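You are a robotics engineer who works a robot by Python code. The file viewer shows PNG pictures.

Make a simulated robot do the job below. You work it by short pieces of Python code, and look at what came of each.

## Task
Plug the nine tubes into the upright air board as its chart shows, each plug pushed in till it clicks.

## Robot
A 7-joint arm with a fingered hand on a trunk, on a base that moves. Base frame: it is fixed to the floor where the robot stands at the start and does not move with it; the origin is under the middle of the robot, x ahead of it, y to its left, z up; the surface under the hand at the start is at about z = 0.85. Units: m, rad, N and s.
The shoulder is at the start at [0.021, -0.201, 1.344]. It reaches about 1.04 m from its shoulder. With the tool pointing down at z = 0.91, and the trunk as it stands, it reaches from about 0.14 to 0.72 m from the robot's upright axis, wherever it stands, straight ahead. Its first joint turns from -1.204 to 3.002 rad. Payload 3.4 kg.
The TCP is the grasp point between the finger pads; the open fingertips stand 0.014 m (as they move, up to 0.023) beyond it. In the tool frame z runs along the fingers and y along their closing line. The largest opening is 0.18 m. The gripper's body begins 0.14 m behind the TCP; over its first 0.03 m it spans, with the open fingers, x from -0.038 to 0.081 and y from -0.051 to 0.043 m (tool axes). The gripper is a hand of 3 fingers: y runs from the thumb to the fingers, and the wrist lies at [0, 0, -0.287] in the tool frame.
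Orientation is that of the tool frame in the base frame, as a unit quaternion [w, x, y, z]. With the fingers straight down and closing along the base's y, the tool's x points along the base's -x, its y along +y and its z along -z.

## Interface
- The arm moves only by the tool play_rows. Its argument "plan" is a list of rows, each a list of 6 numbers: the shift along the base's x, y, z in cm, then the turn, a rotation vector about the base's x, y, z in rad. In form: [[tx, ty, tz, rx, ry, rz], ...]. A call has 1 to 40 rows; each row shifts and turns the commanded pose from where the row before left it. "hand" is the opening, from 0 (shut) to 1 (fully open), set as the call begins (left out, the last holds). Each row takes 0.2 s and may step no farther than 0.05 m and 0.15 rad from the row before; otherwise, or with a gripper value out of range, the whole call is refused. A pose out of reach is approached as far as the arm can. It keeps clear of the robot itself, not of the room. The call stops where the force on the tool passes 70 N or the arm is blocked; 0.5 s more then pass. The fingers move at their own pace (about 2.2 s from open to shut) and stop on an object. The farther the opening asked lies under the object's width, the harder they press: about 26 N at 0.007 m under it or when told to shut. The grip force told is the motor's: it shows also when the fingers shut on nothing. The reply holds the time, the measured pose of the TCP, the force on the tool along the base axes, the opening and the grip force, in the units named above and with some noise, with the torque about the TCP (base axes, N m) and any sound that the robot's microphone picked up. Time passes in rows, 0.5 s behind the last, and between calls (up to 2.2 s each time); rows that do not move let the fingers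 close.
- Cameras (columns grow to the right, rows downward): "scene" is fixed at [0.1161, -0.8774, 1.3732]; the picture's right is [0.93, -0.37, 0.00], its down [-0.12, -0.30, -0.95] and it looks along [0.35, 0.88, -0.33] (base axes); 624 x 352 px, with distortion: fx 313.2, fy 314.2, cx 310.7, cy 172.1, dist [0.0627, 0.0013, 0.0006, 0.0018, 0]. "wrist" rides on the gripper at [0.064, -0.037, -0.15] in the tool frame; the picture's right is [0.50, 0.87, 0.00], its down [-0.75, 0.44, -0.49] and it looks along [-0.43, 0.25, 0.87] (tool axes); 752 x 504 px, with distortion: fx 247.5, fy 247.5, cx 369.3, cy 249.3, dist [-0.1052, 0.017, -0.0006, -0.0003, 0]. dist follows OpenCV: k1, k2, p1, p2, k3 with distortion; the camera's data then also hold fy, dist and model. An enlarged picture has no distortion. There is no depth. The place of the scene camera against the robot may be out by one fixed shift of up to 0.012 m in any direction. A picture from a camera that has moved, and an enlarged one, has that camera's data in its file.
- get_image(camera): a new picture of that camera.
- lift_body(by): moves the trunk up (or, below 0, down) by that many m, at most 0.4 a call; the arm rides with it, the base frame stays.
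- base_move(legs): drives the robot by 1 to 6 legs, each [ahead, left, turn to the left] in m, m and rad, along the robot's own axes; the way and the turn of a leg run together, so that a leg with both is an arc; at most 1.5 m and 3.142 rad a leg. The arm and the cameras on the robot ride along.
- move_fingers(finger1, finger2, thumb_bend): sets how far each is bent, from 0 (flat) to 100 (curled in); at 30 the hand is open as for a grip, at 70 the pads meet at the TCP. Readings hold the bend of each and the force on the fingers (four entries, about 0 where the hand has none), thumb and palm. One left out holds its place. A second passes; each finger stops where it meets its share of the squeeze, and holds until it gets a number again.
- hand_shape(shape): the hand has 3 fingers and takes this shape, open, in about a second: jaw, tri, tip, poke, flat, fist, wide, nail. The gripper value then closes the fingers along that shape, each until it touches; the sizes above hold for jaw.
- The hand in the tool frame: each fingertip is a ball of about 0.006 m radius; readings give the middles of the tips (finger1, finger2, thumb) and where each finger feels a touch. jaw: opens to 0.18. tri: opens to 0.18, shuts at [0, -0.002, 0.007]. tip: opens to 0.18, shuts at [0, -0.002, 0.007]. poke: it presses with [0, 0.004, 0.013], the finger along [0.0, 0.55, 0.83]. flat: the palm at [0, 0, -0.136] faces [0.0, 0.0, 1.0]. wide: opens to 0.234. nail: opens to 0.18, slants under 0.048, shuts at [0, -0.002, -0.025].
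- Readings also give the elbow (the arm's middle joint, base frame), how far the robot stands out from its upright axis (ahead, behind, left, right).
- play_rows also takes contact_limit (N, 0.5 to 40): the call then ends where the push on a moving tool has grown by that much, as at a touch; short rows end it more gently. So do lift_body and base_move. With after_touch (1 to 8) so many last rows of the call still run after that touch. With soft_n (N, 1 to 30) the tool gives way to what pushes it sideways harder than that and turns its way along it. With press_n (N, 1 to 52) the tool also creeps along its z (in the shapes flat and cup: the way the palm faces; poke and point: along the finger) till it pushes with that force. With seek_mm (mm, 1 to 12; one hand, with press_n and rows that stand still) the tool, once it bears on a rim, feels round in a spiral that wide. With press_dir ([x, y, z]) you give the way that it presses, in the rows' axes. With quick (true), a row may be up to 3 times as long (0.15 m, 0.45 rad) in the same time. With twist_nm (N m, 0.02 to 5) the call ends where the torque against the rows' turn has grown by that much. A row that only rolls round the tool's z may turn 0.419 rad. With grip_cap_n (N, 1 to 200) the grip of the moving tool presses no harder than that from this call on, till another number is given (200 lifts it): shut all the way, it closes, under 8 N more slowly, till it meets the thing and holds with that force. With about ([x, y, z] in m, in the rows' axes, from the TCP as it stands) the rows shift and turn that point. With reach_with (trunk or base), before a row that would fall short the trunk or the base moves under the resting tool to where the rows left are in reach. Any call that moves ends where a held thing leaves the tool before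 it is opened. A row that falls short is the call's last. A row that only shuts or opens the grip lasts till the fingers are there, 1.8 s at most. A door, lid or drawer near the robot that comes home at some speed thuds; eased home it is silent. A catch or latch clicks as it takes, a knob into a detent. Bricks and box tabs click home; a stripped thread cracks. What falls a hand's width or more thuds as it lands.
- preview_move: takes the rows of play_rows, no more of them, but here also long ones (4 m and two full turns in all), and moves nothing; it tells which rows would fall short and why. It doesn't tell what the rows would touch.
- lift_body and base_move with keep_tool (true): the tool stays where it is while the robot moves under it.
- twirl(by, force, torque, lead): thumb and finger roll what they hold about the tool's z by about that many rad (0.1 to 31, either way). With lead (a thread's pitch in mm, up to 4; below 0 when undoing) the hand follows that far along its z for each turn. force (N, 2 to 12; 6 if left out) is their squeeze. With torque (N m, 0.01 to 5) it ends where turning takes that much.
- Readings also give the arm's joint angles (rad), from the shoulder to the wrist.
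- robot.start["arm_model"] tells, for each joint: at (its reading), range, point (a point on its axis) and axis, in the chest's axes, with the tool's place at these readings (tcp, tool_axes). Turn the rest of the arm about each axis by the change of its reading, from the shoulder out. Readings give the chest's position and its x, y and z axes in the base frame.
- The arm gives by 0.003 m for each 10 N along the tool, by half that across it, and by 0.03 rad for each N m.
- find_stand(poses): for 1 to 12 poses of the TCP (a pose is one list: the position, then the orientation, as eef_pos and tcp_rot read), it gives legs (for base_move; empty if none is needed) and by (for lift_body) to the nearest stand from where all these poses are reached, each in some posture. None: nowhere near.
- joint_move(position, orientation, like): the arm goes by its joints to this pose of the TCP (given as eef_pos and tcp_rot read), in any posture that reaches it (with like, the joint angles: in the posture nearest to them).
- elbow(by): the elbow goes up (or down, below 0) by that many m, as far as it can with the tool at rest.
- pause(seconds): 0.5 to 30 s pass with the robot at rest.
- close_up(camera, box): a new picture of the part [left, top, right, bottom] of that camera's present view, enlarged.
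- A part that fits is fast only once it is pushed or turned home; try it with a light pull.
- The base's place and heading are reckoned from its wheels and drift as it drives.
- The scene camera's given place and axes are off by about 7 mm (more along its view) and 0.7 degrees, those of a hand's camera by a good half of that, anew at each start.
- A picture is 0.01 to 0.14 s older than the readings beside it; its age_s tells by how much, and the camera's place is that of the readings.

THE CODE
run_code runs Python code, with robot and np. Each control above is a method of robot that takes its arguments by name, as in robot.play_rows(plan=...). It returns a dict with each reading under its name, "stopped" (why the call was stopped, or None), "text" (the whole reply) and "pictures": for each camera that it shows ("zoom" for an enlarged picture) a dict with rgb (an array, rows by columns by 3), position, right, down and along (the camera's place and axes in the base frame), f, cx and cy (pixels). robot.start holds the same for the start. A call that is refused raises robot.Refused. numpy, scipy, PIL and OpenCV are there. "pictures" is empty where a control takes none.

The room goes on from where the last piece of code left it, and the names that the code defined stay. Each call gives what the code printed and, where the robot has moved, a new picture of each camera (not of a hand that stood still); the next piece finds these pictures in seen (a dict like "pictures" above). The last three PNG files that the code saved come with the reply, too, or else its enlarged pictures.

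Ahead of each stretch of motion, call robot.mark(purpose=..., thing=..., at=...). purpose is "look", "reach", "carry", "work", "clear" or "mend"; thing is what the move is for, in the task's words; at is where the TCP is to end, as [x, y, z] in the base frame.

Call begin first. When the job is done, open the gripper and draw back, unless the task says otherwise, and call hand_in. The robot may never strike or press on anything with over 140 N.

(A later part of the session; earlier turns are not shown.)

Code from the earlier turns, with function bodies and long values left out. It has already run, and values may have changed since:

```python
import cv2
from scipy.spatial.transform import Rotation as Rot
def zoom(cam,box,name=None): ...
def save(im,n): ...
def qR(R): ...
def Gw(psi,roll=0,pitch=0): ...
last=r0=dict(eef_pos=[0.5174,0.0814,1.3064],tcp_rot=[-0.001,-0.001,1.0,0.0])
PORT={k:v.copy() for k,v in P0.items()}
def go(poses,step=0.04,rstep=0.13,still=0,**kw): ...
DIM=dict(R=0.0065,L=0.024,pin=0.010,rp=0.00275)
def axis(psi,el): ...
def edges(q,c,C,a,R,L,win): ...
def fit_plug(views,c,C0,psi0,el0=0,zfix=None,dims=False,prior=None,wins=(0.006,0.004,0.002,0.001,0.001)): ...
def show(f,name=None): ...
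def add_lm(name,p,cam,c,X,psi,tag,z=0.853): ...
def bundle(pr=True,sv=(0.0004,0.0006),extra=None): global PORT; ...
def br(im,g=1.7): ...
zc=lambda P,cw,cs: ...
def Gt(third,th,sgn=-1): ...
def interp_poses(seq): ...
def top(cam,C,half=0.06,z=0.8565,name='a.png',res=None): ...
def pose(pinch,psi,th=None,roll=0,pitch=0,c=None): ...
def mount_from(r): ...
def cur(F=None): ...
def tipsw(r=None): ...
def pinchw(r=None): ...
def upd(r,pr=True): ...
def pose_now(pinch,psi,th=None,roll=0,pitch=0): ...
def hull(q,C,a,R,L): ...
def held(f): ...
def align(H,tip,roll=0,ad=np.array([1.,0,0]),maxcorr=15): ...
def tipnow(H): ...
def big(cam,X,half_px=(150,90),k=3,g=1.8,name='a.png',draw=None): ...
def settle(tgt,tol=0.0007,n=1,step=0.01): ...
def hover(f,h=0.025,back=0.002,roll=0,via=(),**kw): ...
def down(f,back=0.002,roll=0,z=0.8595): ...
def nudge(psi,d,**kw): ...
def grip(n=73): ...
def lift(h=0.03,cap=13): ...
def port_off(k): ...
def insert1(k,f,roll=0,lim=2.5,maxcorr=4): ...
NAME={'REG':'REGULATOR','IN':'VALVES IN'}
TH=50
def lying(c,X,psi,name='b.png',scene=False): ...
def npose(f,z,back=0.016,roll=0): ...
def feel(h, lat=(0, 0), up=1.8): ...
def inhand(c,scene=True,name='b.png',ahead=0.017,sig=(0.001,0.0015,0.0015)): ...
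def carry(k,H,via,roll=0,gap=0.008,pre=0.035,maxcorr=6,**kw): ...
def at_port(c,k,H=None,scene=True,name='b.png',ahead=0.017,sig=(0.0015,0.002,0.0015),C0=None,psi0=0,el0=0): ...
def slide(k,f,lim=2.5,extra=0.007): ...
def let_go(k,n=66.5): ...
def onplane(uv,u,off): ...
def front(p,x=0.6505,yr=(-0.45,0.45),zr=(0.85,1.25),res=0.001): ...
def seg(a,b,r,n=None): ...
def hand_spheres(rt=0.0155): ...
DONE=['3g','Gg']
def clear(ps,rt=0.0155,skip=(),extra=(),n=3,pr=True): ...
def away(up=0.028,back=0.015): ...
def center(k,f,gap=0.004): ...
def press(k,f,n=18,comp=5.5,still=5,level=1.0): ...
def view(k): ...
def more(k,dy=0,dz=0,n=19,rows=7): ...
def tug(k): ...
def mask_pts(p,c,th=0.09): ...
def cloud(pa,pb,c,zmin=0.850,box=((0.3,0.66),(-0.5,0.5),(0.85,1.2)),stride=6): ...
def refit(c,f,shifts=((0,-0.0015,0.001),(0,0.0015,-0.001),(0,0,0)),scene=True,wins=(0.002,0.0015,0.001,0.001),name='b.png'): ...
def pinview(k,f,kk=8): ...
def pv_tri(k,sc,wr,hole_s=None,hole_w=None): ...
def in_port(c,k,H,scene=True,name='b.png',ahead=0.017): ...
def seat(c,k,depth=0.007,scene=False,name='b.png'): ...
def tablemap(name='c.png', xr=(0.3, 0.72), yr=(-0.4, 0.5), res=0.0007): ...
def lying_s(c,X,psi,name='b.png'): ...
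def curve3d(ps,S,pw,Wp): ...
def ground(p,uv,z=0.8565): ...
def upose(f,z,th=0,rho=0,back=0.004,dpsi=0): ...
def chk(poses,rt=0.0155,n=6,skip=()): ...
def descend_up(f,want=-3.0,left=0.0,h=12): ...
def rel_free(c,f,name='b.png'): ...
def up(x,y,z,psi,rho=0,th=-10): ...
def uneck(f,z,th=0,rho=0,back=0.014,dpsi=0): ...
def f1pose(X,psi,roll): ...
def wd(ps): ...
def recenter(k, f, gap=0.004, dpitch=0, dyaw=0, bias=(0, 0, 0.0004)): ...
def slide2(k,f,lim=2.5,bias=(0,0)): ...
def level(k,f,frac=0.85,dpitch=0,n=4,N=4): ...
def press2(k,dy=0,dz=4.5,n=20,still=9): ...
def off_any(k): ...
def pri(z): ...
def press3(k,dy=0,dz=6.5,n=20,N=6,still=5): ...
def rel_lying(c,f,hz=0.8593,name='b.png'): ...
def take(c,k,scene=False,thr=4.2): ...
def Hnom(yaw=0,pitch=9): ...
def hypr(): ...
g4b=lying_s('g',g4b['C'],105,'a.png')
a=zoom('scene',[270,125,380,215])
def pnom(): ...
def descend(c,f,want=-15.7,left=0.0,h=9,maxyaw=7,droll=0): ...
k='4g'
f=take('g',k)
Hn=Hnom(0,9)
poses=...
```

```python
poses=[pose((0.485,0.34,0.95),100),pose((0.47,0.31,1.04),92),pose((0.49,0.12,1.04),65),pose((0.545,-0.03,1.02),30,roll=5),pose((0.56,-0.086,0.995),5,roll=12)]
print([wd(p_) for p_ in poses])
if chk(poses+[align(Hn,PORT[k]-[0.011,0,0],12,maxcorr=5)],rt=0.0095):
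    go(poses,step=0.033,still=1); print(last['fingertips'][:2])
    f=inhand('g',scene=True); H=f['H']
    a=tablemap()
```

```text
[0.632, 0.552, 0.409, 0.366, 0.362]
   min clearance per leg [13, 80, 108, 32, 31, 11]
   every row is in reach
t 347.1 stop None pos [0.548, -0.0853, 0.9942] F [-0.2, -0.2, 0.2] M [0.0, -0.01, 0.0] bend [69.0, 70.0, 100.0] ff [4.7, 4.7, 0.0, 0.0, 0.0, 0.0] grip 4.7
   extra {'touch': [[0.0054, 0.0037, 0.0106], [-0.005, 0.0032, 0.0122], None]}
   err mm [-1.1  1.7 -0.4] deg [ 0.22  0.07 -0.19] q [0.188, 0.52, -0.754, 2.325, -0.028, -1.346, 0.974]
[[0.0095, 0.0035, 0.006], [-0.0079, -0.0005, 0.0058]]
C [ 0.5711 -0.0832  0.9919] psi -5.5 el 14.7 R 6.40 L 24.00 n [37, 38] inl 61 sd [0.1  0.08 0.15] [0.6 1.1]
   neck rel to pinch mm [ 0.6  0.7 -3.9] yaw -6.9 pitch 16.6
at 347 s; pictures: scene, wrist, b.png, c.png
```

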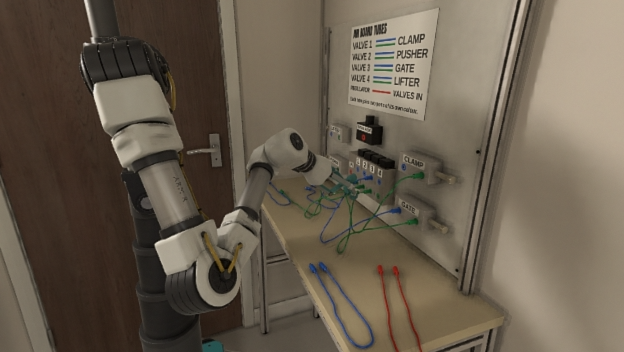

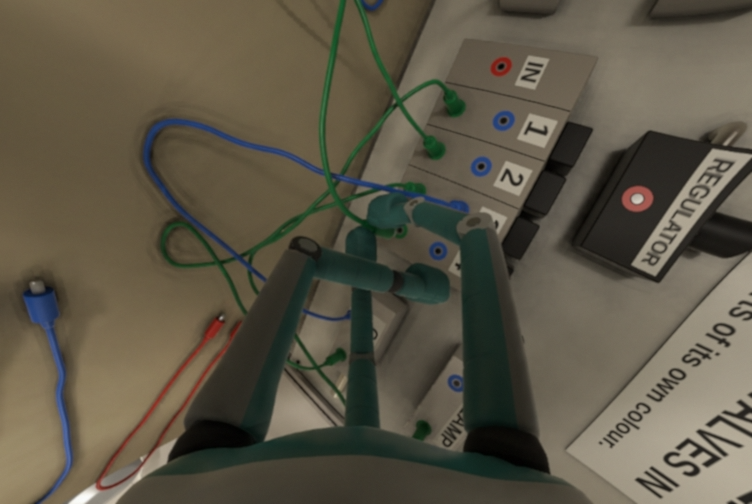

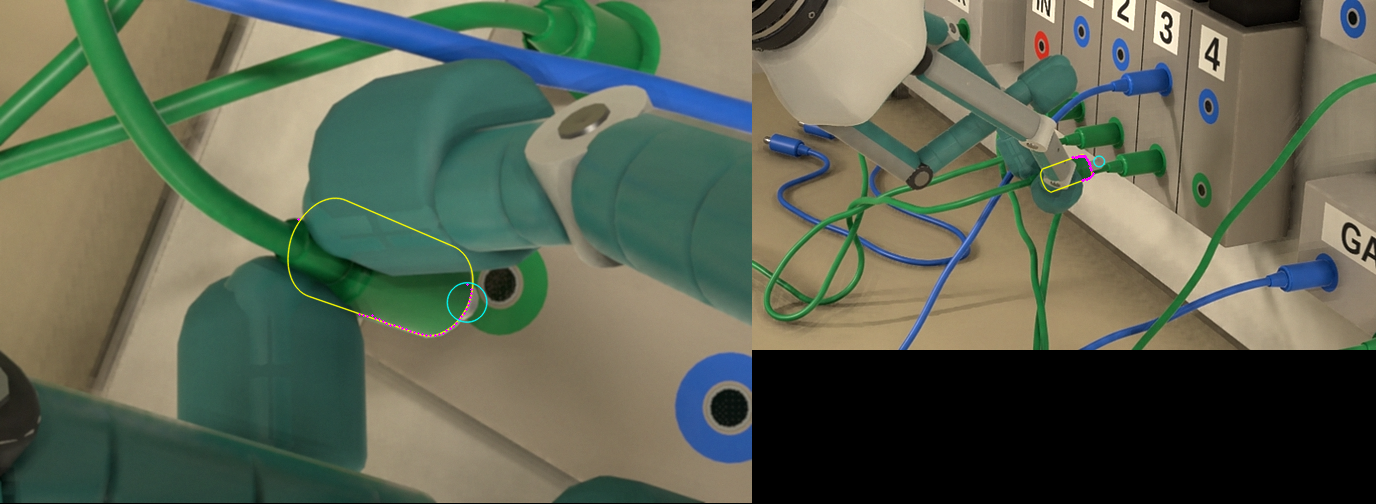

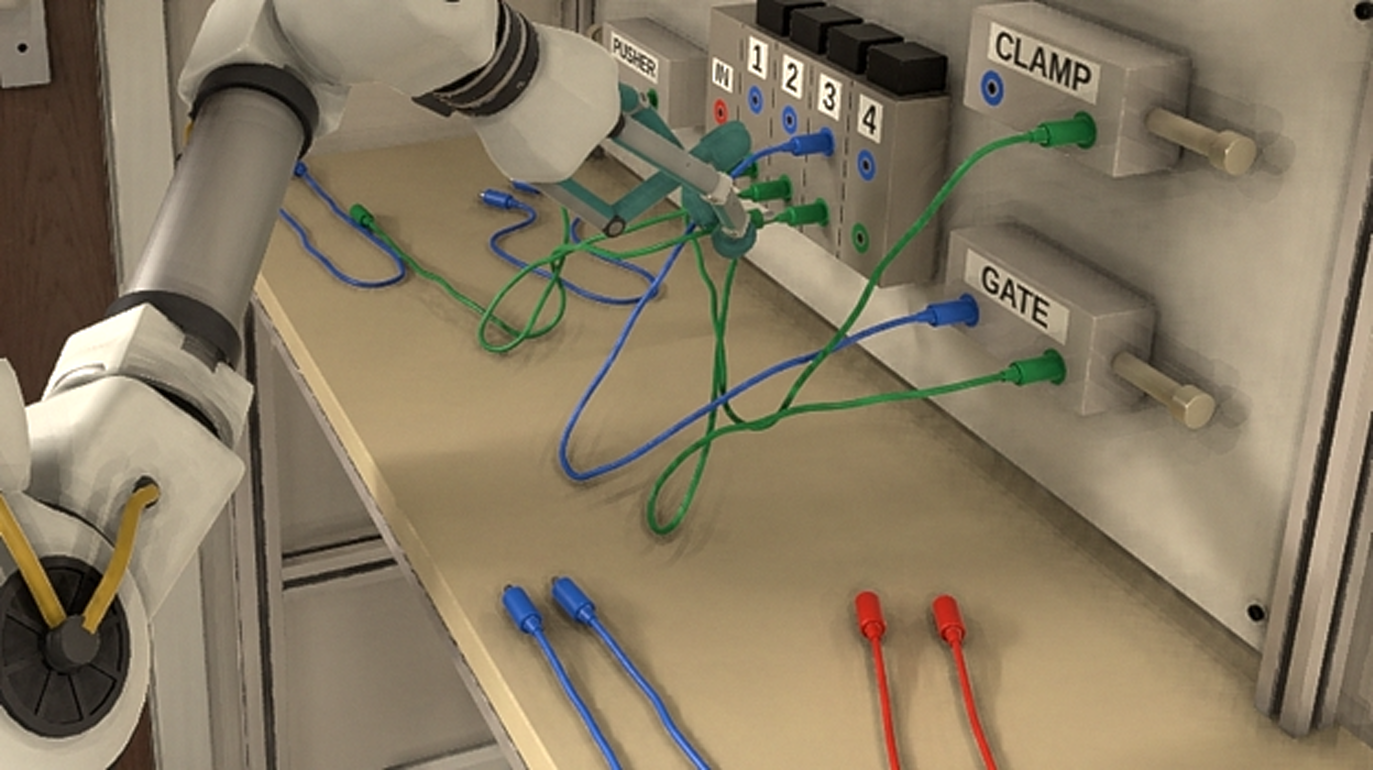

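```python
def stand(k,H,gap,yaw=0,pitch=5,roll=0):
    R=Rot.from_euler('y',pitch,degrees=True).as_matrix()@Gw(yaw,roll)@Gt('th',TH).T
    return PORT[k]-[gap,0,0]-R@H['tip'],R
t=stand(k,H,0.008,yaw=3,pitch=7,roll=12); clear(t,rt=0.0095); print(np.round(t[1]@H['a'],3))
go([(t[0]-[0.02,0,-0.003],t[1]),t],step=0.02,still=1)
f=at_port('g',k,H,scene=True); pinview(k,f); print(last['fingertips'][:2])
```

```text
clear [(8, '3btube', 'f1mid'), (18, '3gtube', 'f1thim'), (20, '3gplug', 'f1thim')]
[ 0.983 -0.123  0.137]
t 348.3 stop None pos [0.5969, -0.0901, 0.9771] F [-0.3, 0.3, -0.2] M [-0.01, 0.01, 0.03] bend [69.0, 70.0, 100.0] ff [4.7, 4.7, 0.0, 0.1, 0.0, 0.1] grip 4.9
   extra {'touch': [[0.0055, 0.0044, 0.0118], [-0.0059, 0.0028, 0.0118], None]}
   err mm [-1.  -1.5  1.4] deg [-0.04  0.21  0.22] q [0.34, 0.463, -0.717, 2.168, 0.161, -1.426, 0.939]
   view offset mm [ 0.  -0.4  0.9] ['4b', '2b']
C [ 0.62   -0.0896  0.9712] psi -7.2 el 4.7 R 6.40 L 24.00 n [38, 29] inl 57 sd [0.07 0.08 0.15] [0.6 1.1]
   neck rel to pinch [ 0.7  1.1 -3.2] tip - port mm [-8.7 -1.2 -0.8]
split at 720
[[0.0095, 0.0035, 0.006], [-0.0082, -0.0005, 0.0055]]
at 349 s; pictures: scene, wrist, b.png, a.png
```

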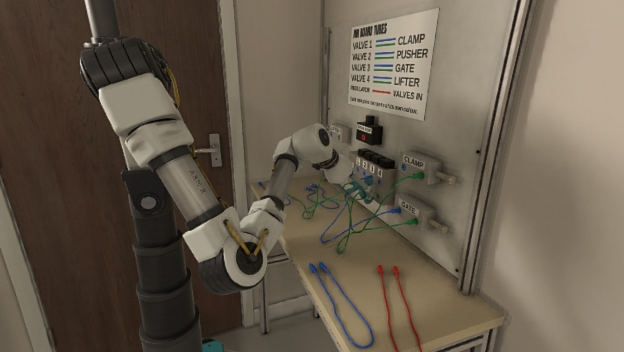

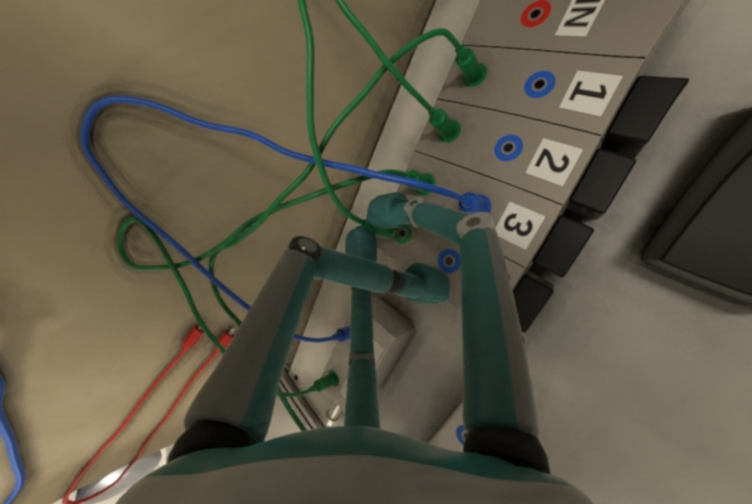

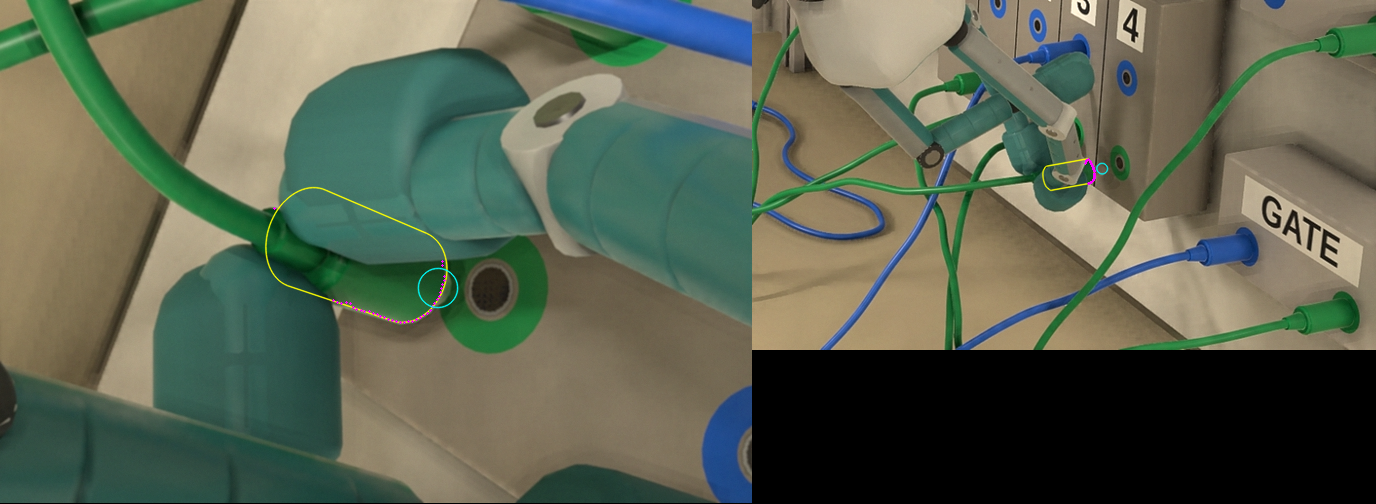

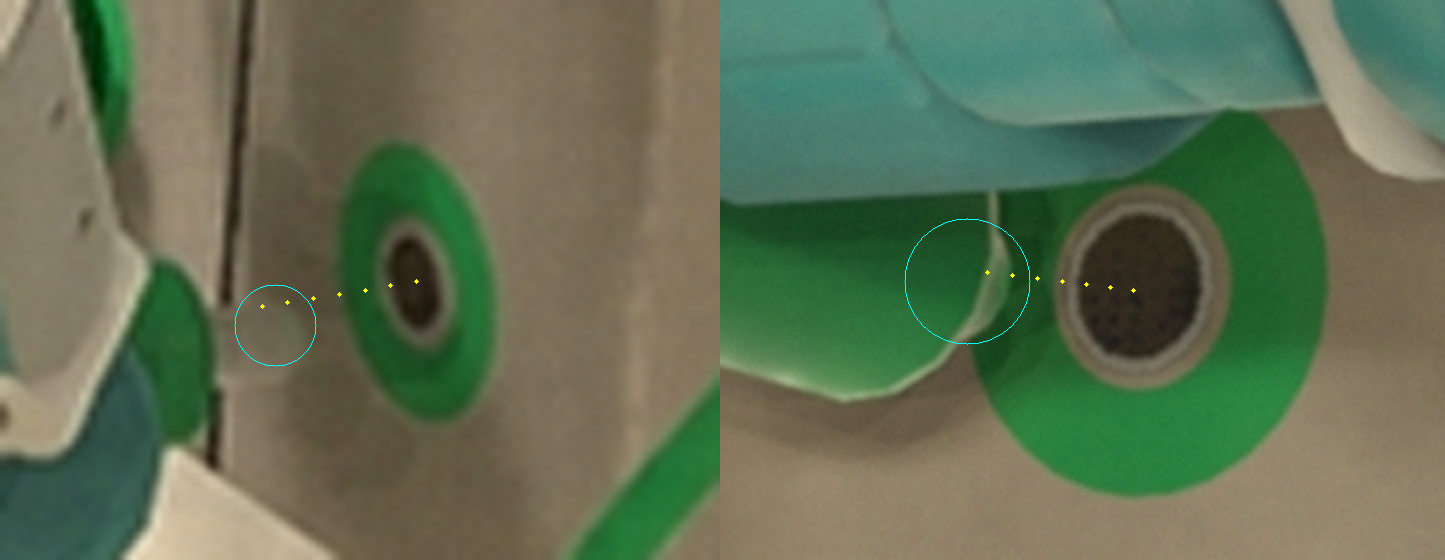

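```python
o=pv_tri(k,(268,342),(946,278),(416,282),(1140,285)); print((o[0]-PORT[k])*1000)
robot.mark(purpose='work',thing='plug into port '+NAME[k],at=[float(x) for x in PORT[k]-[0.03,0,0]])
e=(PORT[k]-[0.0065,0,0]-o[0])*100; H=f['H']
upd(robot.play_rows(plan=[[*map(float,e/2),0,0,0]]*2))
f=at_port('g',k,H,scene=True); pinview(k,f)
```

```text
(array([ 0.6383, -0.0925,  0.972 ]), [6.685483622158687e-05, 6.685483622167252e-05])
[-12.2265  -1.4129  -1.8882]
t 349.9 stop None pos [0.6049, -0.0897, 0.9778] F [-0.4, 0.0, 0.9] M [-0.01, 0.01, 0.02] bend [69.0, 70.0, 100.0] ff [4.7, 4.8, 0.0, 0.1, 0.0, 0.1] grip 4.9
   extra {'touch': [[0.0048, 0.0038, 0.0102], [-0.005, 0.003, 0.0126], None]}
   view offset mm [ 0.   0.7 -0.1] ['2g', '2b']
C [ 0.6257 -0.0877  0.9735] psi -9.1 el -1.9 R 6.40 L 24.00 n [34, 29] inl 57 sd [0.06 0.07 0.18] [0.6 1.2]
   neck rel to pinch [ 1.1  2.3 -1.1] tip - port mm [-3.1 -0.1 -1.1]
split at 720
at 350 s; pictures: scene, wrist, b.png, a.png
```

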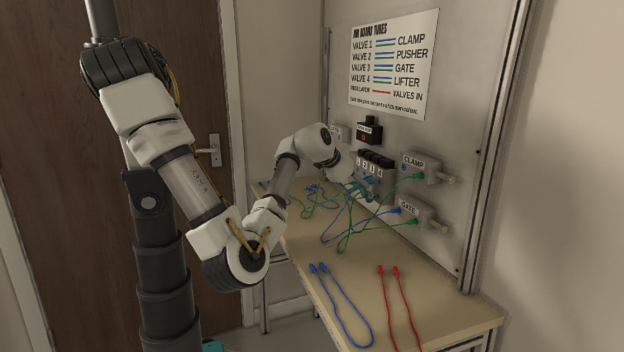

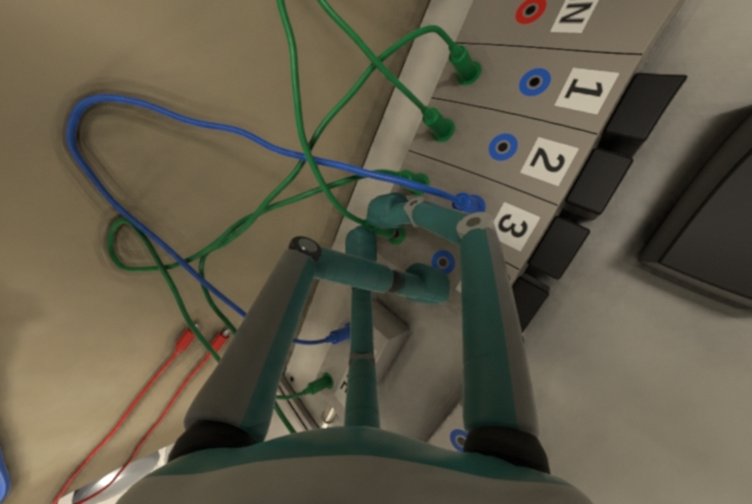

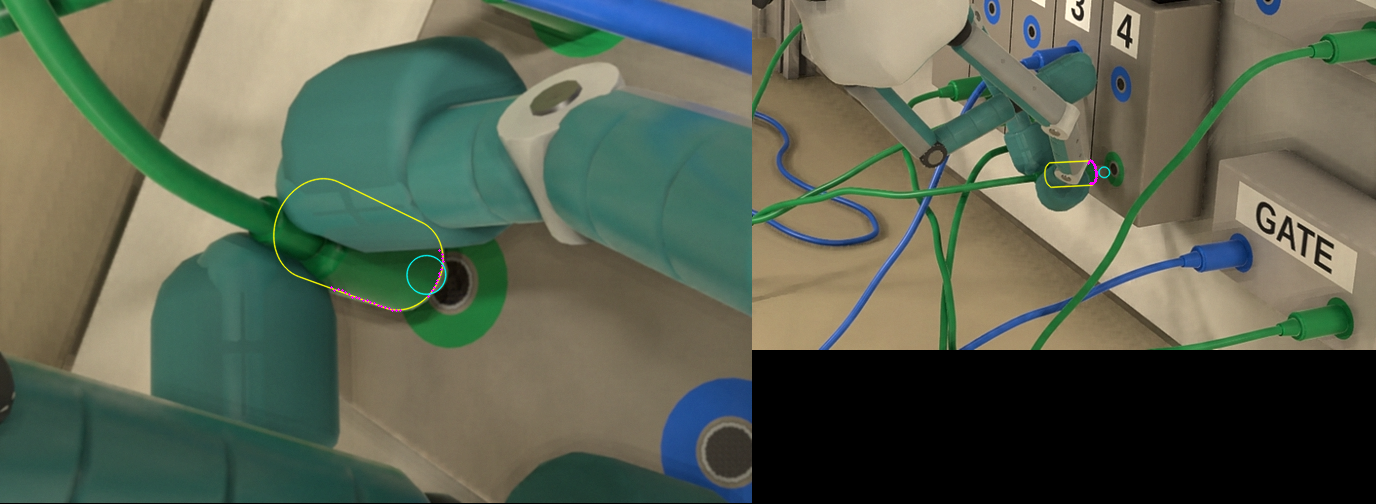

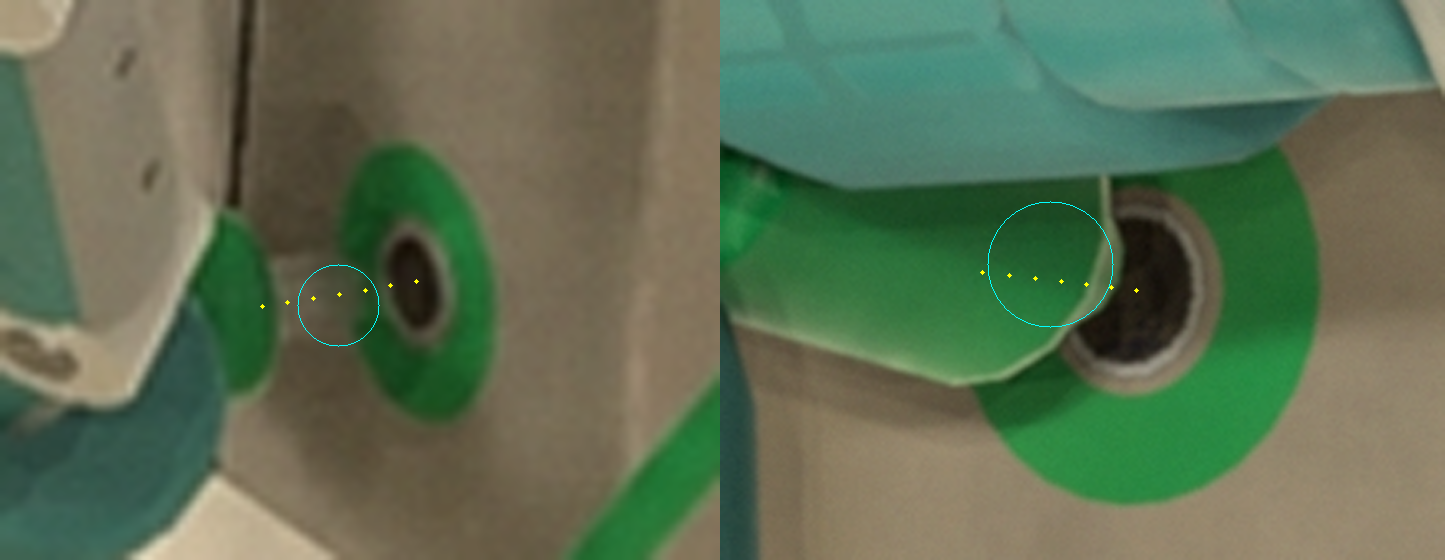

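```python
o=pv_tri(k,(332,293),(1061,264),(416,282),(1128,290)); print((o[0]-PORT[k])*1000)
f['a']=axis(np.radians(-8),np.radians(4)); f['tip']=o[0]+f['a']*DIM['rp']
slide2(k,f)
f=in_port('g',k,H); pinview(k,f); print((pinchw()-f['d']-PORT[k])*1000); hypr()
```

```text
(array([ 0.6445, -0.0903,  0.9737]), [0.0001080130708668967, 0.00010801307086676346])
[-5.9704  0.8078 -0.1278]
t 351.6 stop stopped in row 6: the force on the tool changed by as much as was asked; the commanded pose now lies on the row's line, as far along as the tool got pos [0.6108, -0.0897, 0.9778] F [0.0, 0.5, 0.0] M [-0.03, 0.02, 0.01] bend [69.0, 71.0, 100.0] ff [5.3, 4.7, 0.0, 0.0, 0.1, 0.0] grip 5.2
   extra {'touch': [[0.0057, 0.0023, 0.01], [-0.0029, 0.0004, 0.0076], None], 'stopped in row 6': "the force on the tool changed by as much as was asked; the commanded pose now lies on the row's line, as far along as the tool got"}
   tips [[0.0089, 0.0013, 0.0054], [-0.0061, -0.002, 0.0049]]
   view offset mm [0.  0.  0.8] ['2g', '2b']
C [ 0.6314 -0.0876  0.9736] psi -9.3 el 0.5 R 6.40 L 24.00 n [29, 20] inl 36 sd [0.09 0.08 0.24] [0.6 1.5]
   neck rel to pinch [ 1.4  1.6 -0.7] tip - port mm [ 2.6 -0.  -0.1]
split at 720
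[-37.0937   4.5049   0.1512]
hand yaw,pitch,roll [ 3.3  7.2 12.1]
at 352 s; pictures: scene, wrist, b.png, a.png
```

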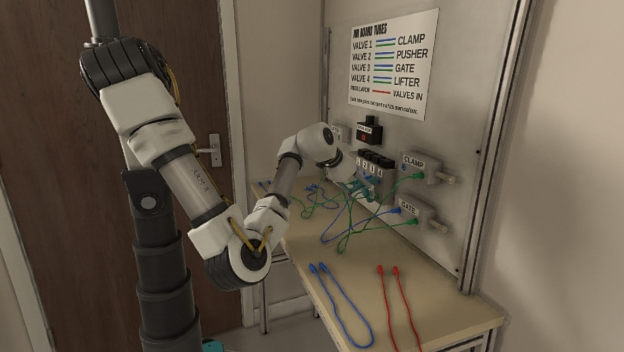

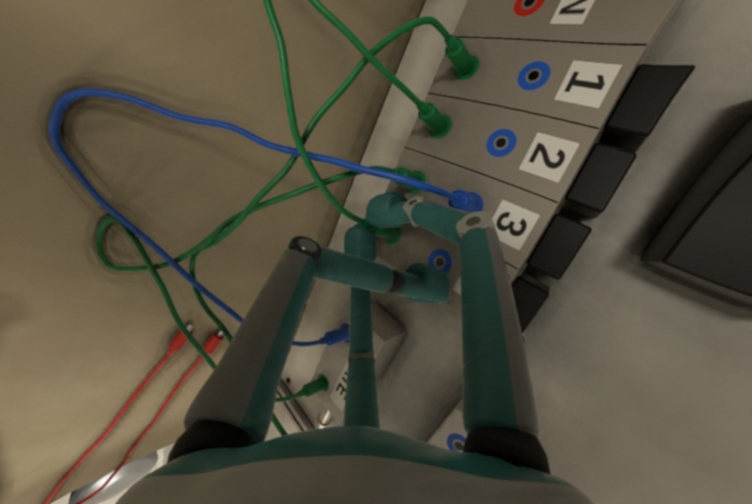

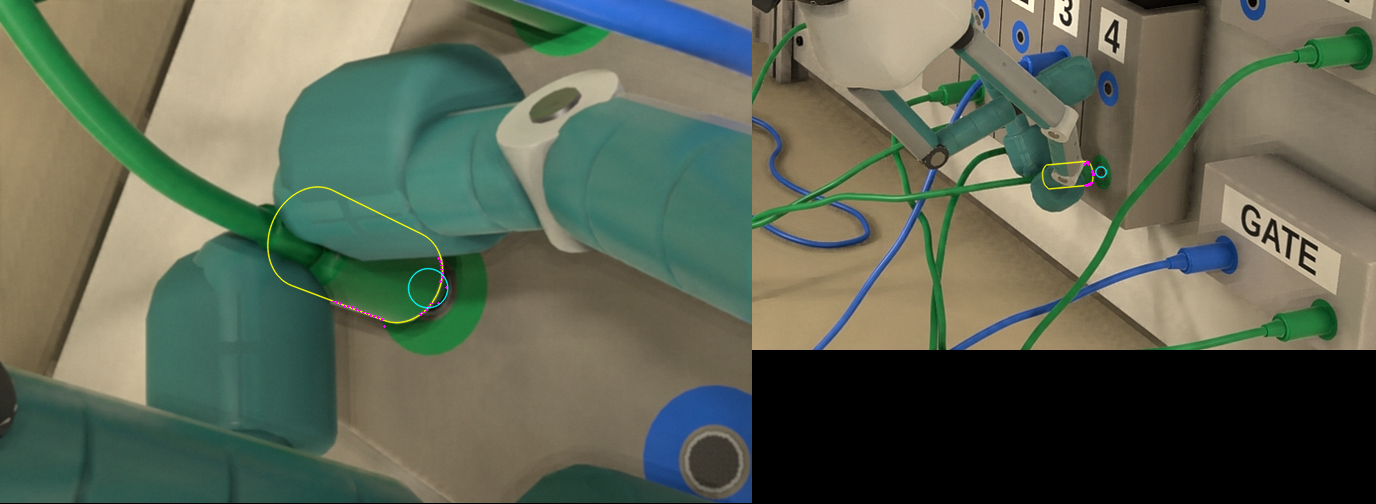

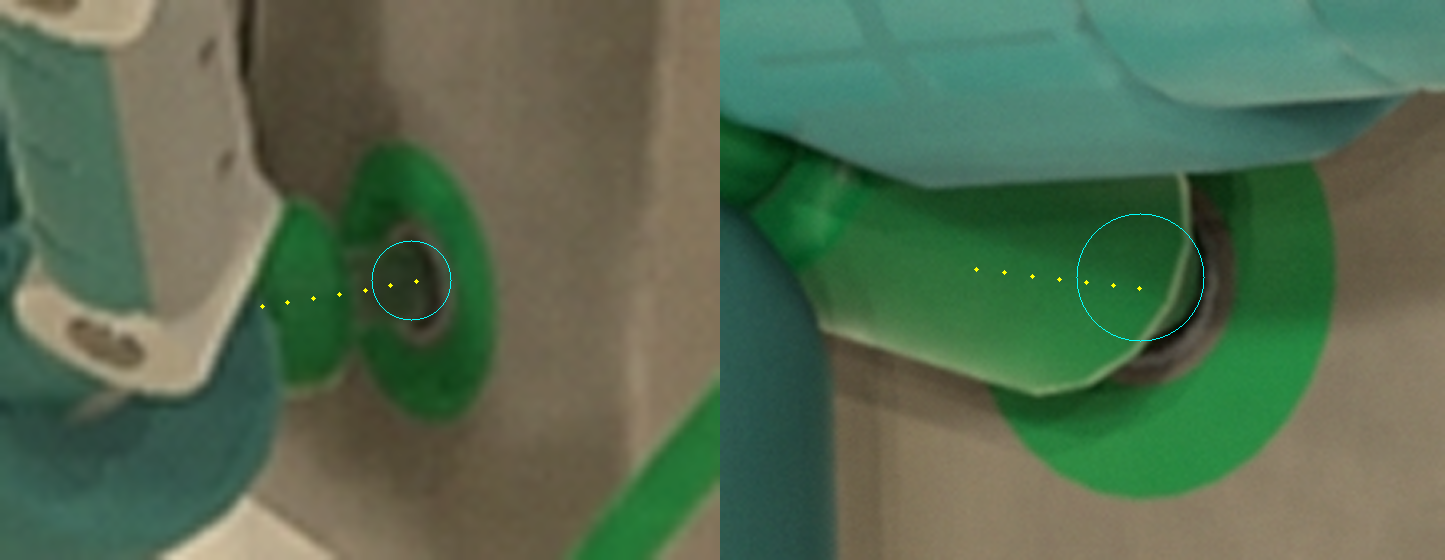

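```python
def straighten(k,dy,dz,dyaw=0,dpitch=0,n=4,N=3):
    p,R=cur(); ab=pinchw()-p
    rows=[[0,dy/10/N,dz/10/N,0,float(np.radians(dpitch)/N),float(np.radians(dyaw)/N)]]*N
    upd(robot.play_rows(plan=rows,press_n=n,press_dir=[1,0,0],about=[float(x) for x in ab])); print('   tips',last['fingertips'][:2])
    p,R=cur(); Hn=dict(C=R.T@(PORT[k]+[-0.018,0,-0.0005]-p),a=R.T@axis(0,0.02)); return Hn
Hs=straighten(k,-4.3,0.8,dyaw=-2,dpitch=-3)
f=in_port('g',k,Hs); pinview(k,f); print((pinchw()-f['d']-PORT[k])*1000); hypr()
p,R=cur(); clear((p+[0.014,0,0.005],R),rt=0.0095,n=4)
```

```text
t 352.6 stop None pos [0.6115, -0.0932, 0.9793] F [-3.0, 0.8, -0.3] M [0.01, 0.07, 0.05] bend [69.0, 71.0, 100.0] ff [6.3, 5.5, 0.0, 0.0, 0.0, 0.1] grip 6.0
   extra {'touch': [[0.0073, 0.0013, 0.0105], [-0.0015, -0.0021, 0.0078], None]}
   tips [[0.0104, -0.0004, 0.0051], [-0.0057, -0.002, 0.0051]]
   view offset mm [0.  0.3 0.7] ['4b', '2b']
C [ 0.6324 -0.0902  0.9736] psi -3.2 el 2.3 R 6.40 L 24.00 n [26, 24] inl 34 sd [0.09 0.07 0.14] [0.7 0.9]
   neck rel to pinch [ 1.6  0.2 -2.2] tip - port mm [ 3.9 -0.3  0.6]
split at 720
[-36.3985   1.198    1.2898]
hand yaw,pitch,roll [ 1.6  4.3 12.1]
   clear [(3, 'valve', 'thtip'), (9, '3bplug', 'f1mid'), (11, '3btube', 'f1mid'), (20, 'sol', 'thtip')]
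at 353 s; pictures: scene, wrist, b.png, a.png
```

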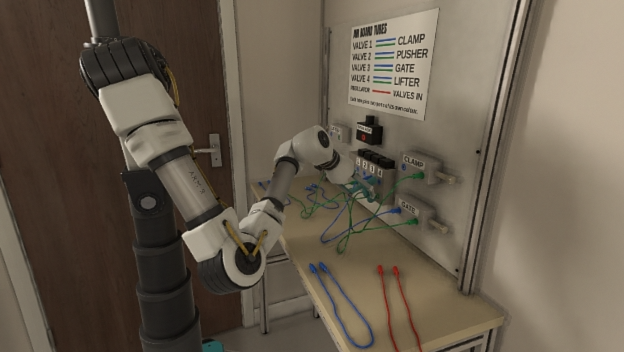

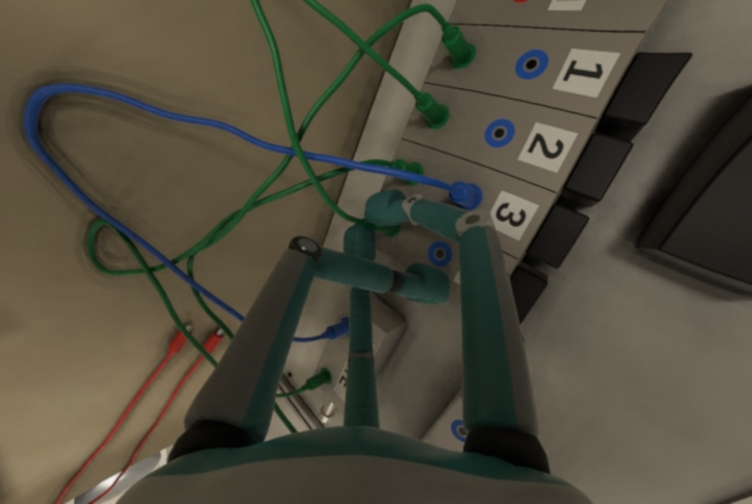

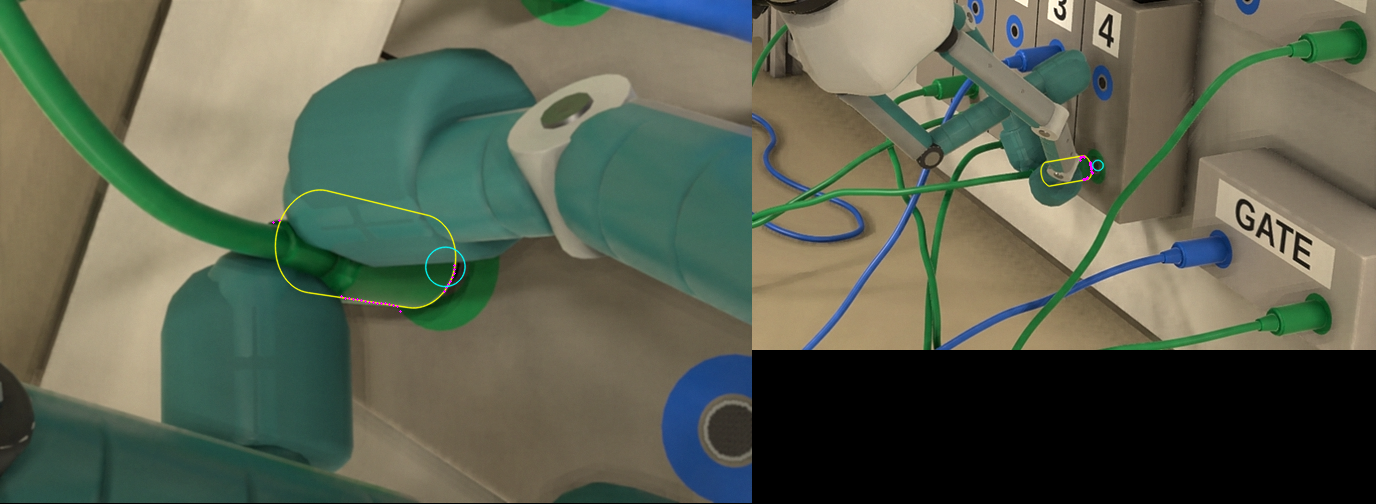

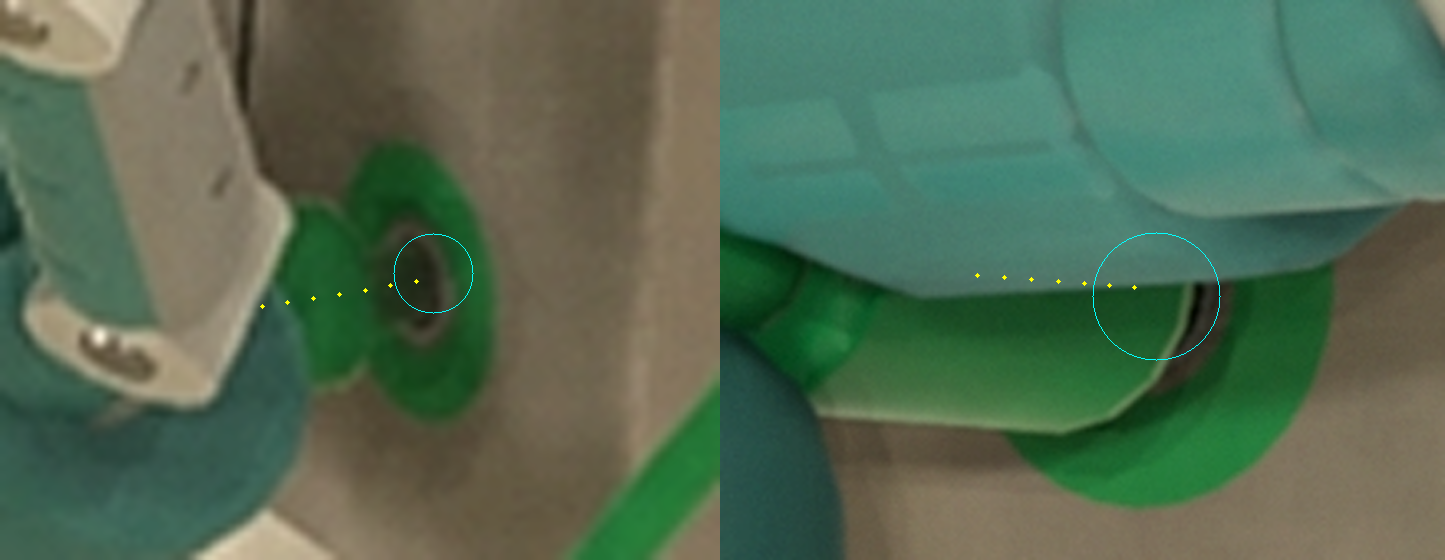

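```python
h=press3(k,dy=0.6,dz=3.5,N=6,still=5); print(h); view(k)
```

```text
t 355.2 stop None pos [0.6235, -0.0923, 0.9835] F [-13.44, 1.18, -0.26] M [-0.01, 0.16, 0.07] bend [71.0, 72.0, 100.0] ff [8.8, 10.0, 0.0, 0.0, 0.1, 0.0] grip 9.4
   extra {'touch': [[0.0076, -0.0064, 0.006], [-0.0032, -0.0087, 0.006], None]}
   tips [[0.0102, -0.0066, 0.0029], [-0.0069, -0.0109, 0.0008]] pinch-port [-31.    1.6   1.5]
None
at 355 s; pictures: scene, wrist, a.png, b.png
```

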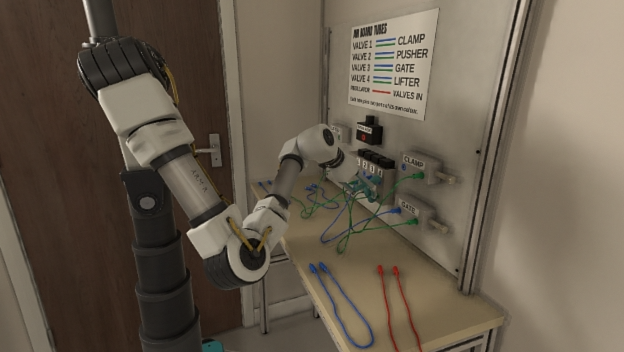

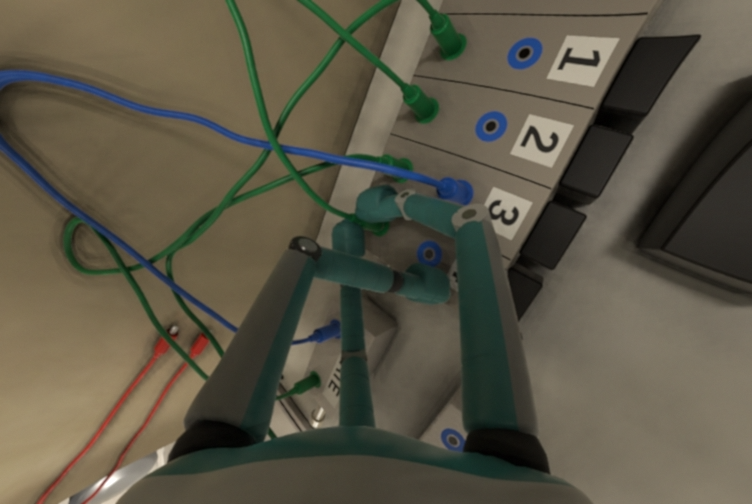

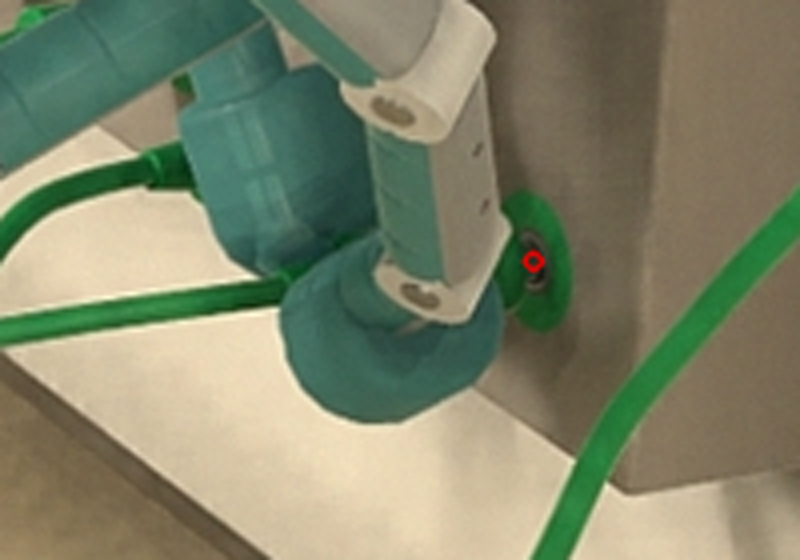

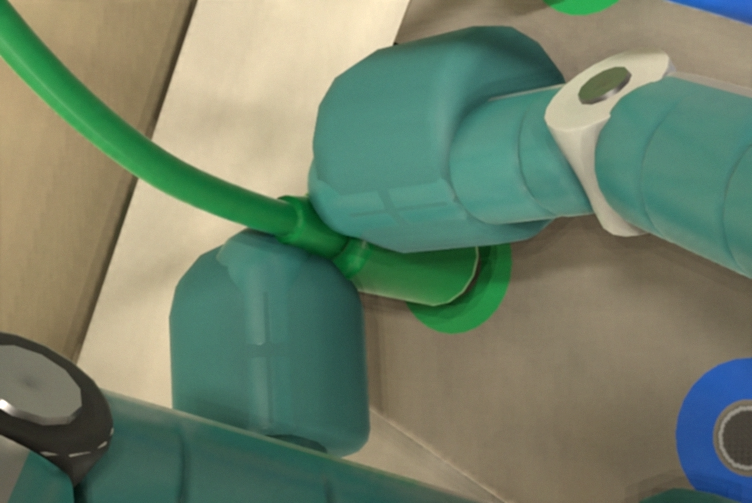

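```python
def more2(k,dy=0,dz=0,dpitch=0,n=20,rows=6):
    p,R=cur(); ab=pinchw()-p
    r=upd(robot.play_rows(plan=[[0,dy/20,dz/20,0,float(np.radians(dpitch)/2),0]]*2+[[0]*6]*(rows-2),press_n=n,press_dir=[1,0,0],about=[float(x) for x in ab])); print('   tips',last['fingertips'][:2],'pinch-port',((pinchw()-PORT[k])*1000).round(1)); return r.get('heard')
h=more2(k,dy=0.8,dz=0.3,dpitch=-2,rows=5); print(h); view(k)
```

```text
t 356.5 stop None pos [0.6255, -0.0925, 0.9825] F [-17.79, 0.02, -0.48] M [-0.04, 0.2, 0.05] bend [71.0, 73.0, 100.0] ff [9.4, 11.9, 0.1, 0.0, 0.0, 0.0] grip 10.6
   extra {'touch': [[0.0062, -0.0067, 0.0058], [-0.004, -0.0102, 0.0062], None]}
   tips [[0.009, -0.0082, 0.0026], [-0.0068, -0.0133, 0.0007]] pinch-port [-31.9   2.7   1. ]
None
at 357 s; pictures: scene, wrist, a.png, b.png
```

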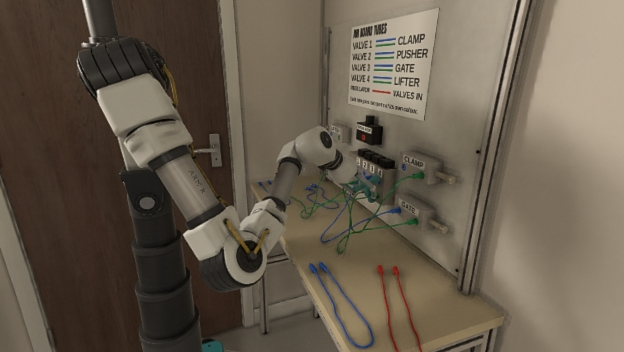

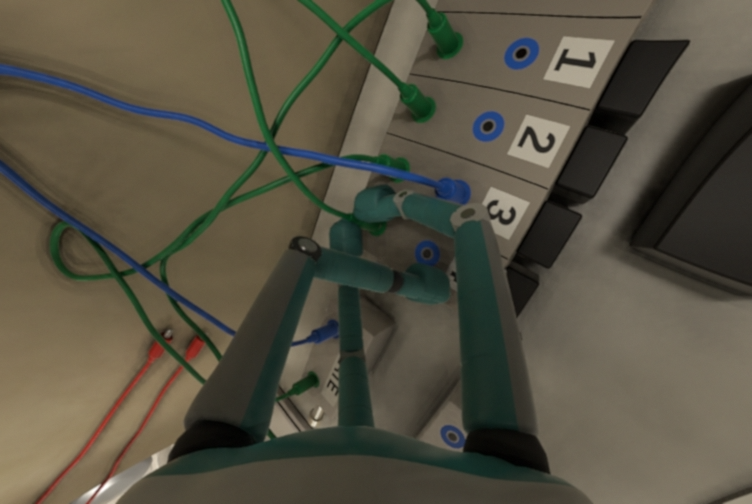

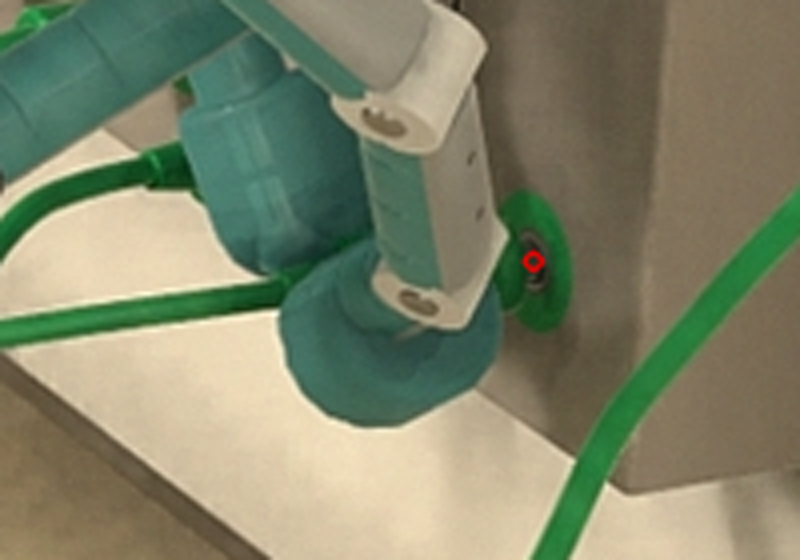

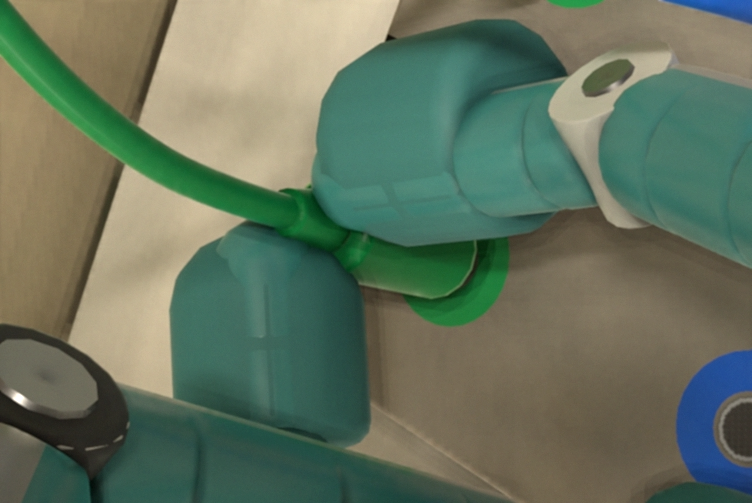

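```python
print()
print(k, DONE)
view(k)
```

```text
zoom (cam, box, name=None) | K (p) | Rc (p) | ray (p, uv) | proj (p, X) | hit (p, uv, z, ax=2) | tri (obs) | ortho (p, z=0.857, xr=(0.25, 0.85), yr=(-0.55, 0.6), res=0.001, grid=0.05) | save (im, n) | Rq (q) | qR (R) | draw_balls (p, Xs, r=0.006, col=(255, 0, 0)) | Gt (third, th, sgn=-1) | Gw (psi, roll=0, pitch=0) | pose (pinch, psi, th=None, roll=0, pitch=0, c=None) | row (p0, R0, p1, R1) | cur (F=None) | prev (poses) | fix (p, cam, cal=None) | full (cam) | zat (cam, X, half, F=None) | chroma (im, c) | pcol (k) | rect (p, C, e1, e2, half, res) | find_port (p, cam, k, X, half=0.024, res=0.0001, rr=None) | sheet (ims, n=6, sz=200) | scan (cam, keys=None, tag=0, add=True, pr=True) | upd (r, pr=True) | path_rows (poses, step=0.04, rstep=0.13, ease=True, start=None, smooth=True) | go (poses, step=0.04, rstep=0.13, still=0, **kw) | fing (**k) | mid (a, b, t) | bundle (pr=True, sv=(0.0004, 0.0006), extra=None) | axis (psi, el) | basis (a) | circ (C, a, r) | hull (q, C, a, R, L) | sdist (poly, pts) | score (im, c) | teal (im) | edges (q, c, C, a, R, L, win) | fit_plug (views, c, C0, psi0, el0=0, zfix=None, dims=False, prior=None, wins=(0.006, 0.004, 0.002, 0.001, 0.001)) | show (f, name=None) | add_lm (name, p, cam, c, X, psi, tag, z=0.853) | tipsw (r=None) | br (im, g=1.7) | zc (P, cw, cs) | pinchw (r=None) | pose_now (pinch, psi, th=None, roll=0, pitch=0) | inhand (c, scene=True, name='b.png', ahead=0.017, sig=(0.001, 0.0015, 0.0015)) | interp_poses (seq) | top (cam, C, half=0.06, z=0.8565, name='a.png', res=None) | mount_from (r) | lying (c, X, psi, name='b.png', scene=False) | held (f) | align (H, tip, roll=0, ad=array([1., 0., 0.]), maxcorr=15) | tipnow (H) | big (cam, X, half_px=(150, 90), k=3, g=1.8, name='a.png', draw=None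) | settle (tgt, tol=0.0007, n=1, step=0.01) | up (x, y, z, psi, rho=0, th=-10) | hover (f, h=0.025, back=0.002, roll=0, via=(), **kw) | down (f, back=0.002, roll=0, z=0.8595) | nudge (psi, d, **kw) | grip (n=73) | lift (h=0.03, cap=13) | carry (k, H, via, roll=0, gap=0.008, pre=0.035, maxcorr=6, **kw) | at_port (c, k, H=None, scene=True, name='b.png', ahead=0.017, sig=(0.0015, 0.002, 0.0015), C0=None, psi0=0, el0=0) | port_off (k) | insert1 (k, f, roll=0, lim=2.5, maxcorr=4) | npose (f, z, back=0.016, roll=0) | feel (h, lat=(0, 0), up=1.8) | rel_lying (c, f, hz=0.8593, name='b.png') | slide (k, f, lim=2.5, extra=0.007) | press (k, f, n=18, comp=5.5, still=5, level=1.0) | tug (k) | let_go (k, n=66.5) | onplane (uv, u, off) | front (p, x=0.6505, yr=(-0.45, 0.45), zr=(0.85, 1.25), res=0.001) | seg (a, b, r, n=None) | hand_spheres (rt=0.0155) | clear (ps, rt=0.0155, skip=(), extra=(), n=3, pr=True) | away (up=0.028, back=0.015) | center (k, f, gap=0.004) | view (k) | more (k, dy=0, dz=0, n=19, rows=7) | mask_pts (p, c, th=0.09) | cloud (pa, pb, c, zmin=0.85, box=((0.3, 0.66), (-0.5, 0.5), (0.85, 1.2)), stride=6) | refit (c, f, shifts=((0, -0.0015, 0.001), (0, 0.0015, -0.001), (0, 0, 0)), scene=True, wins=(0.002, 0.0015, 0.001, 0.001), name='b.png') | pinview (k, f, kk=8) | pv_tri (k, sc, wr, hole_s=None, hole_w=None) | in_port (c, k, H, scene=True, name='b.png', ahead=0.017) | seat (c, k, depth=0.007, scene=False, name='b.png') | tablemap (name='c.png', xr=(0.3, 0.72), yr=(-0.4, 0.5), res=0.0007) | lying_s (c, X, psi, name='b.png') | curve3d (ps, S, pw, Wp) | ground (p, uv, z=0.8565) | descend (c, f, want=-15.7, left=0.0, h=9, maxyaw=7, droll=0) | take (c, k, scene=False, thr=4.2) | upose (f, z, th=0, rho=0, back=0.004, dpsi=0) | chk (poses, rt=0.0155, n=6, skip=()) | descend_up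 (f, want=-3.0, left=0.0, h=12) | rel_free (c, f, name='b.png') | uneck (f, z, th=0, rho=0, back=0.014, dpsi=0) | f1pose (X, psi, roll) | wd (ps) | recenter (k, f, gap=0.004, dpitch=0, dyaw=0, bias=(0, 0, 0.0004)) | slide2 (k, f, lim=2.5, bias=(0, 0)) | level (k, f, frac=0.85, dpitch=0, n=4, N=4) | press2 (k, dy=0, dz=4.5, n=20, still=9) | off_any (k) | pri (z) | press3 (k, dy=0, dz=6.5, n=20, N=6, still=5) | Hnom (yaw=0, pitch=9) | hypr () | pnom () | stand (k, H, gap, yaw=0, pitch=5, roll=0) | straighten (k, dy, dz, dyaw=0, dpitch=0, n=4, N=3) | more2 (k, dy=0, dz=0, dpitch=0, n=20, rows=6) | 
4g ['3g', 'Gg', '1g', 'Cg', 'Gb', '3b', '2g', 'Pg']
at 357 s; pictures: a.png, b.png
```

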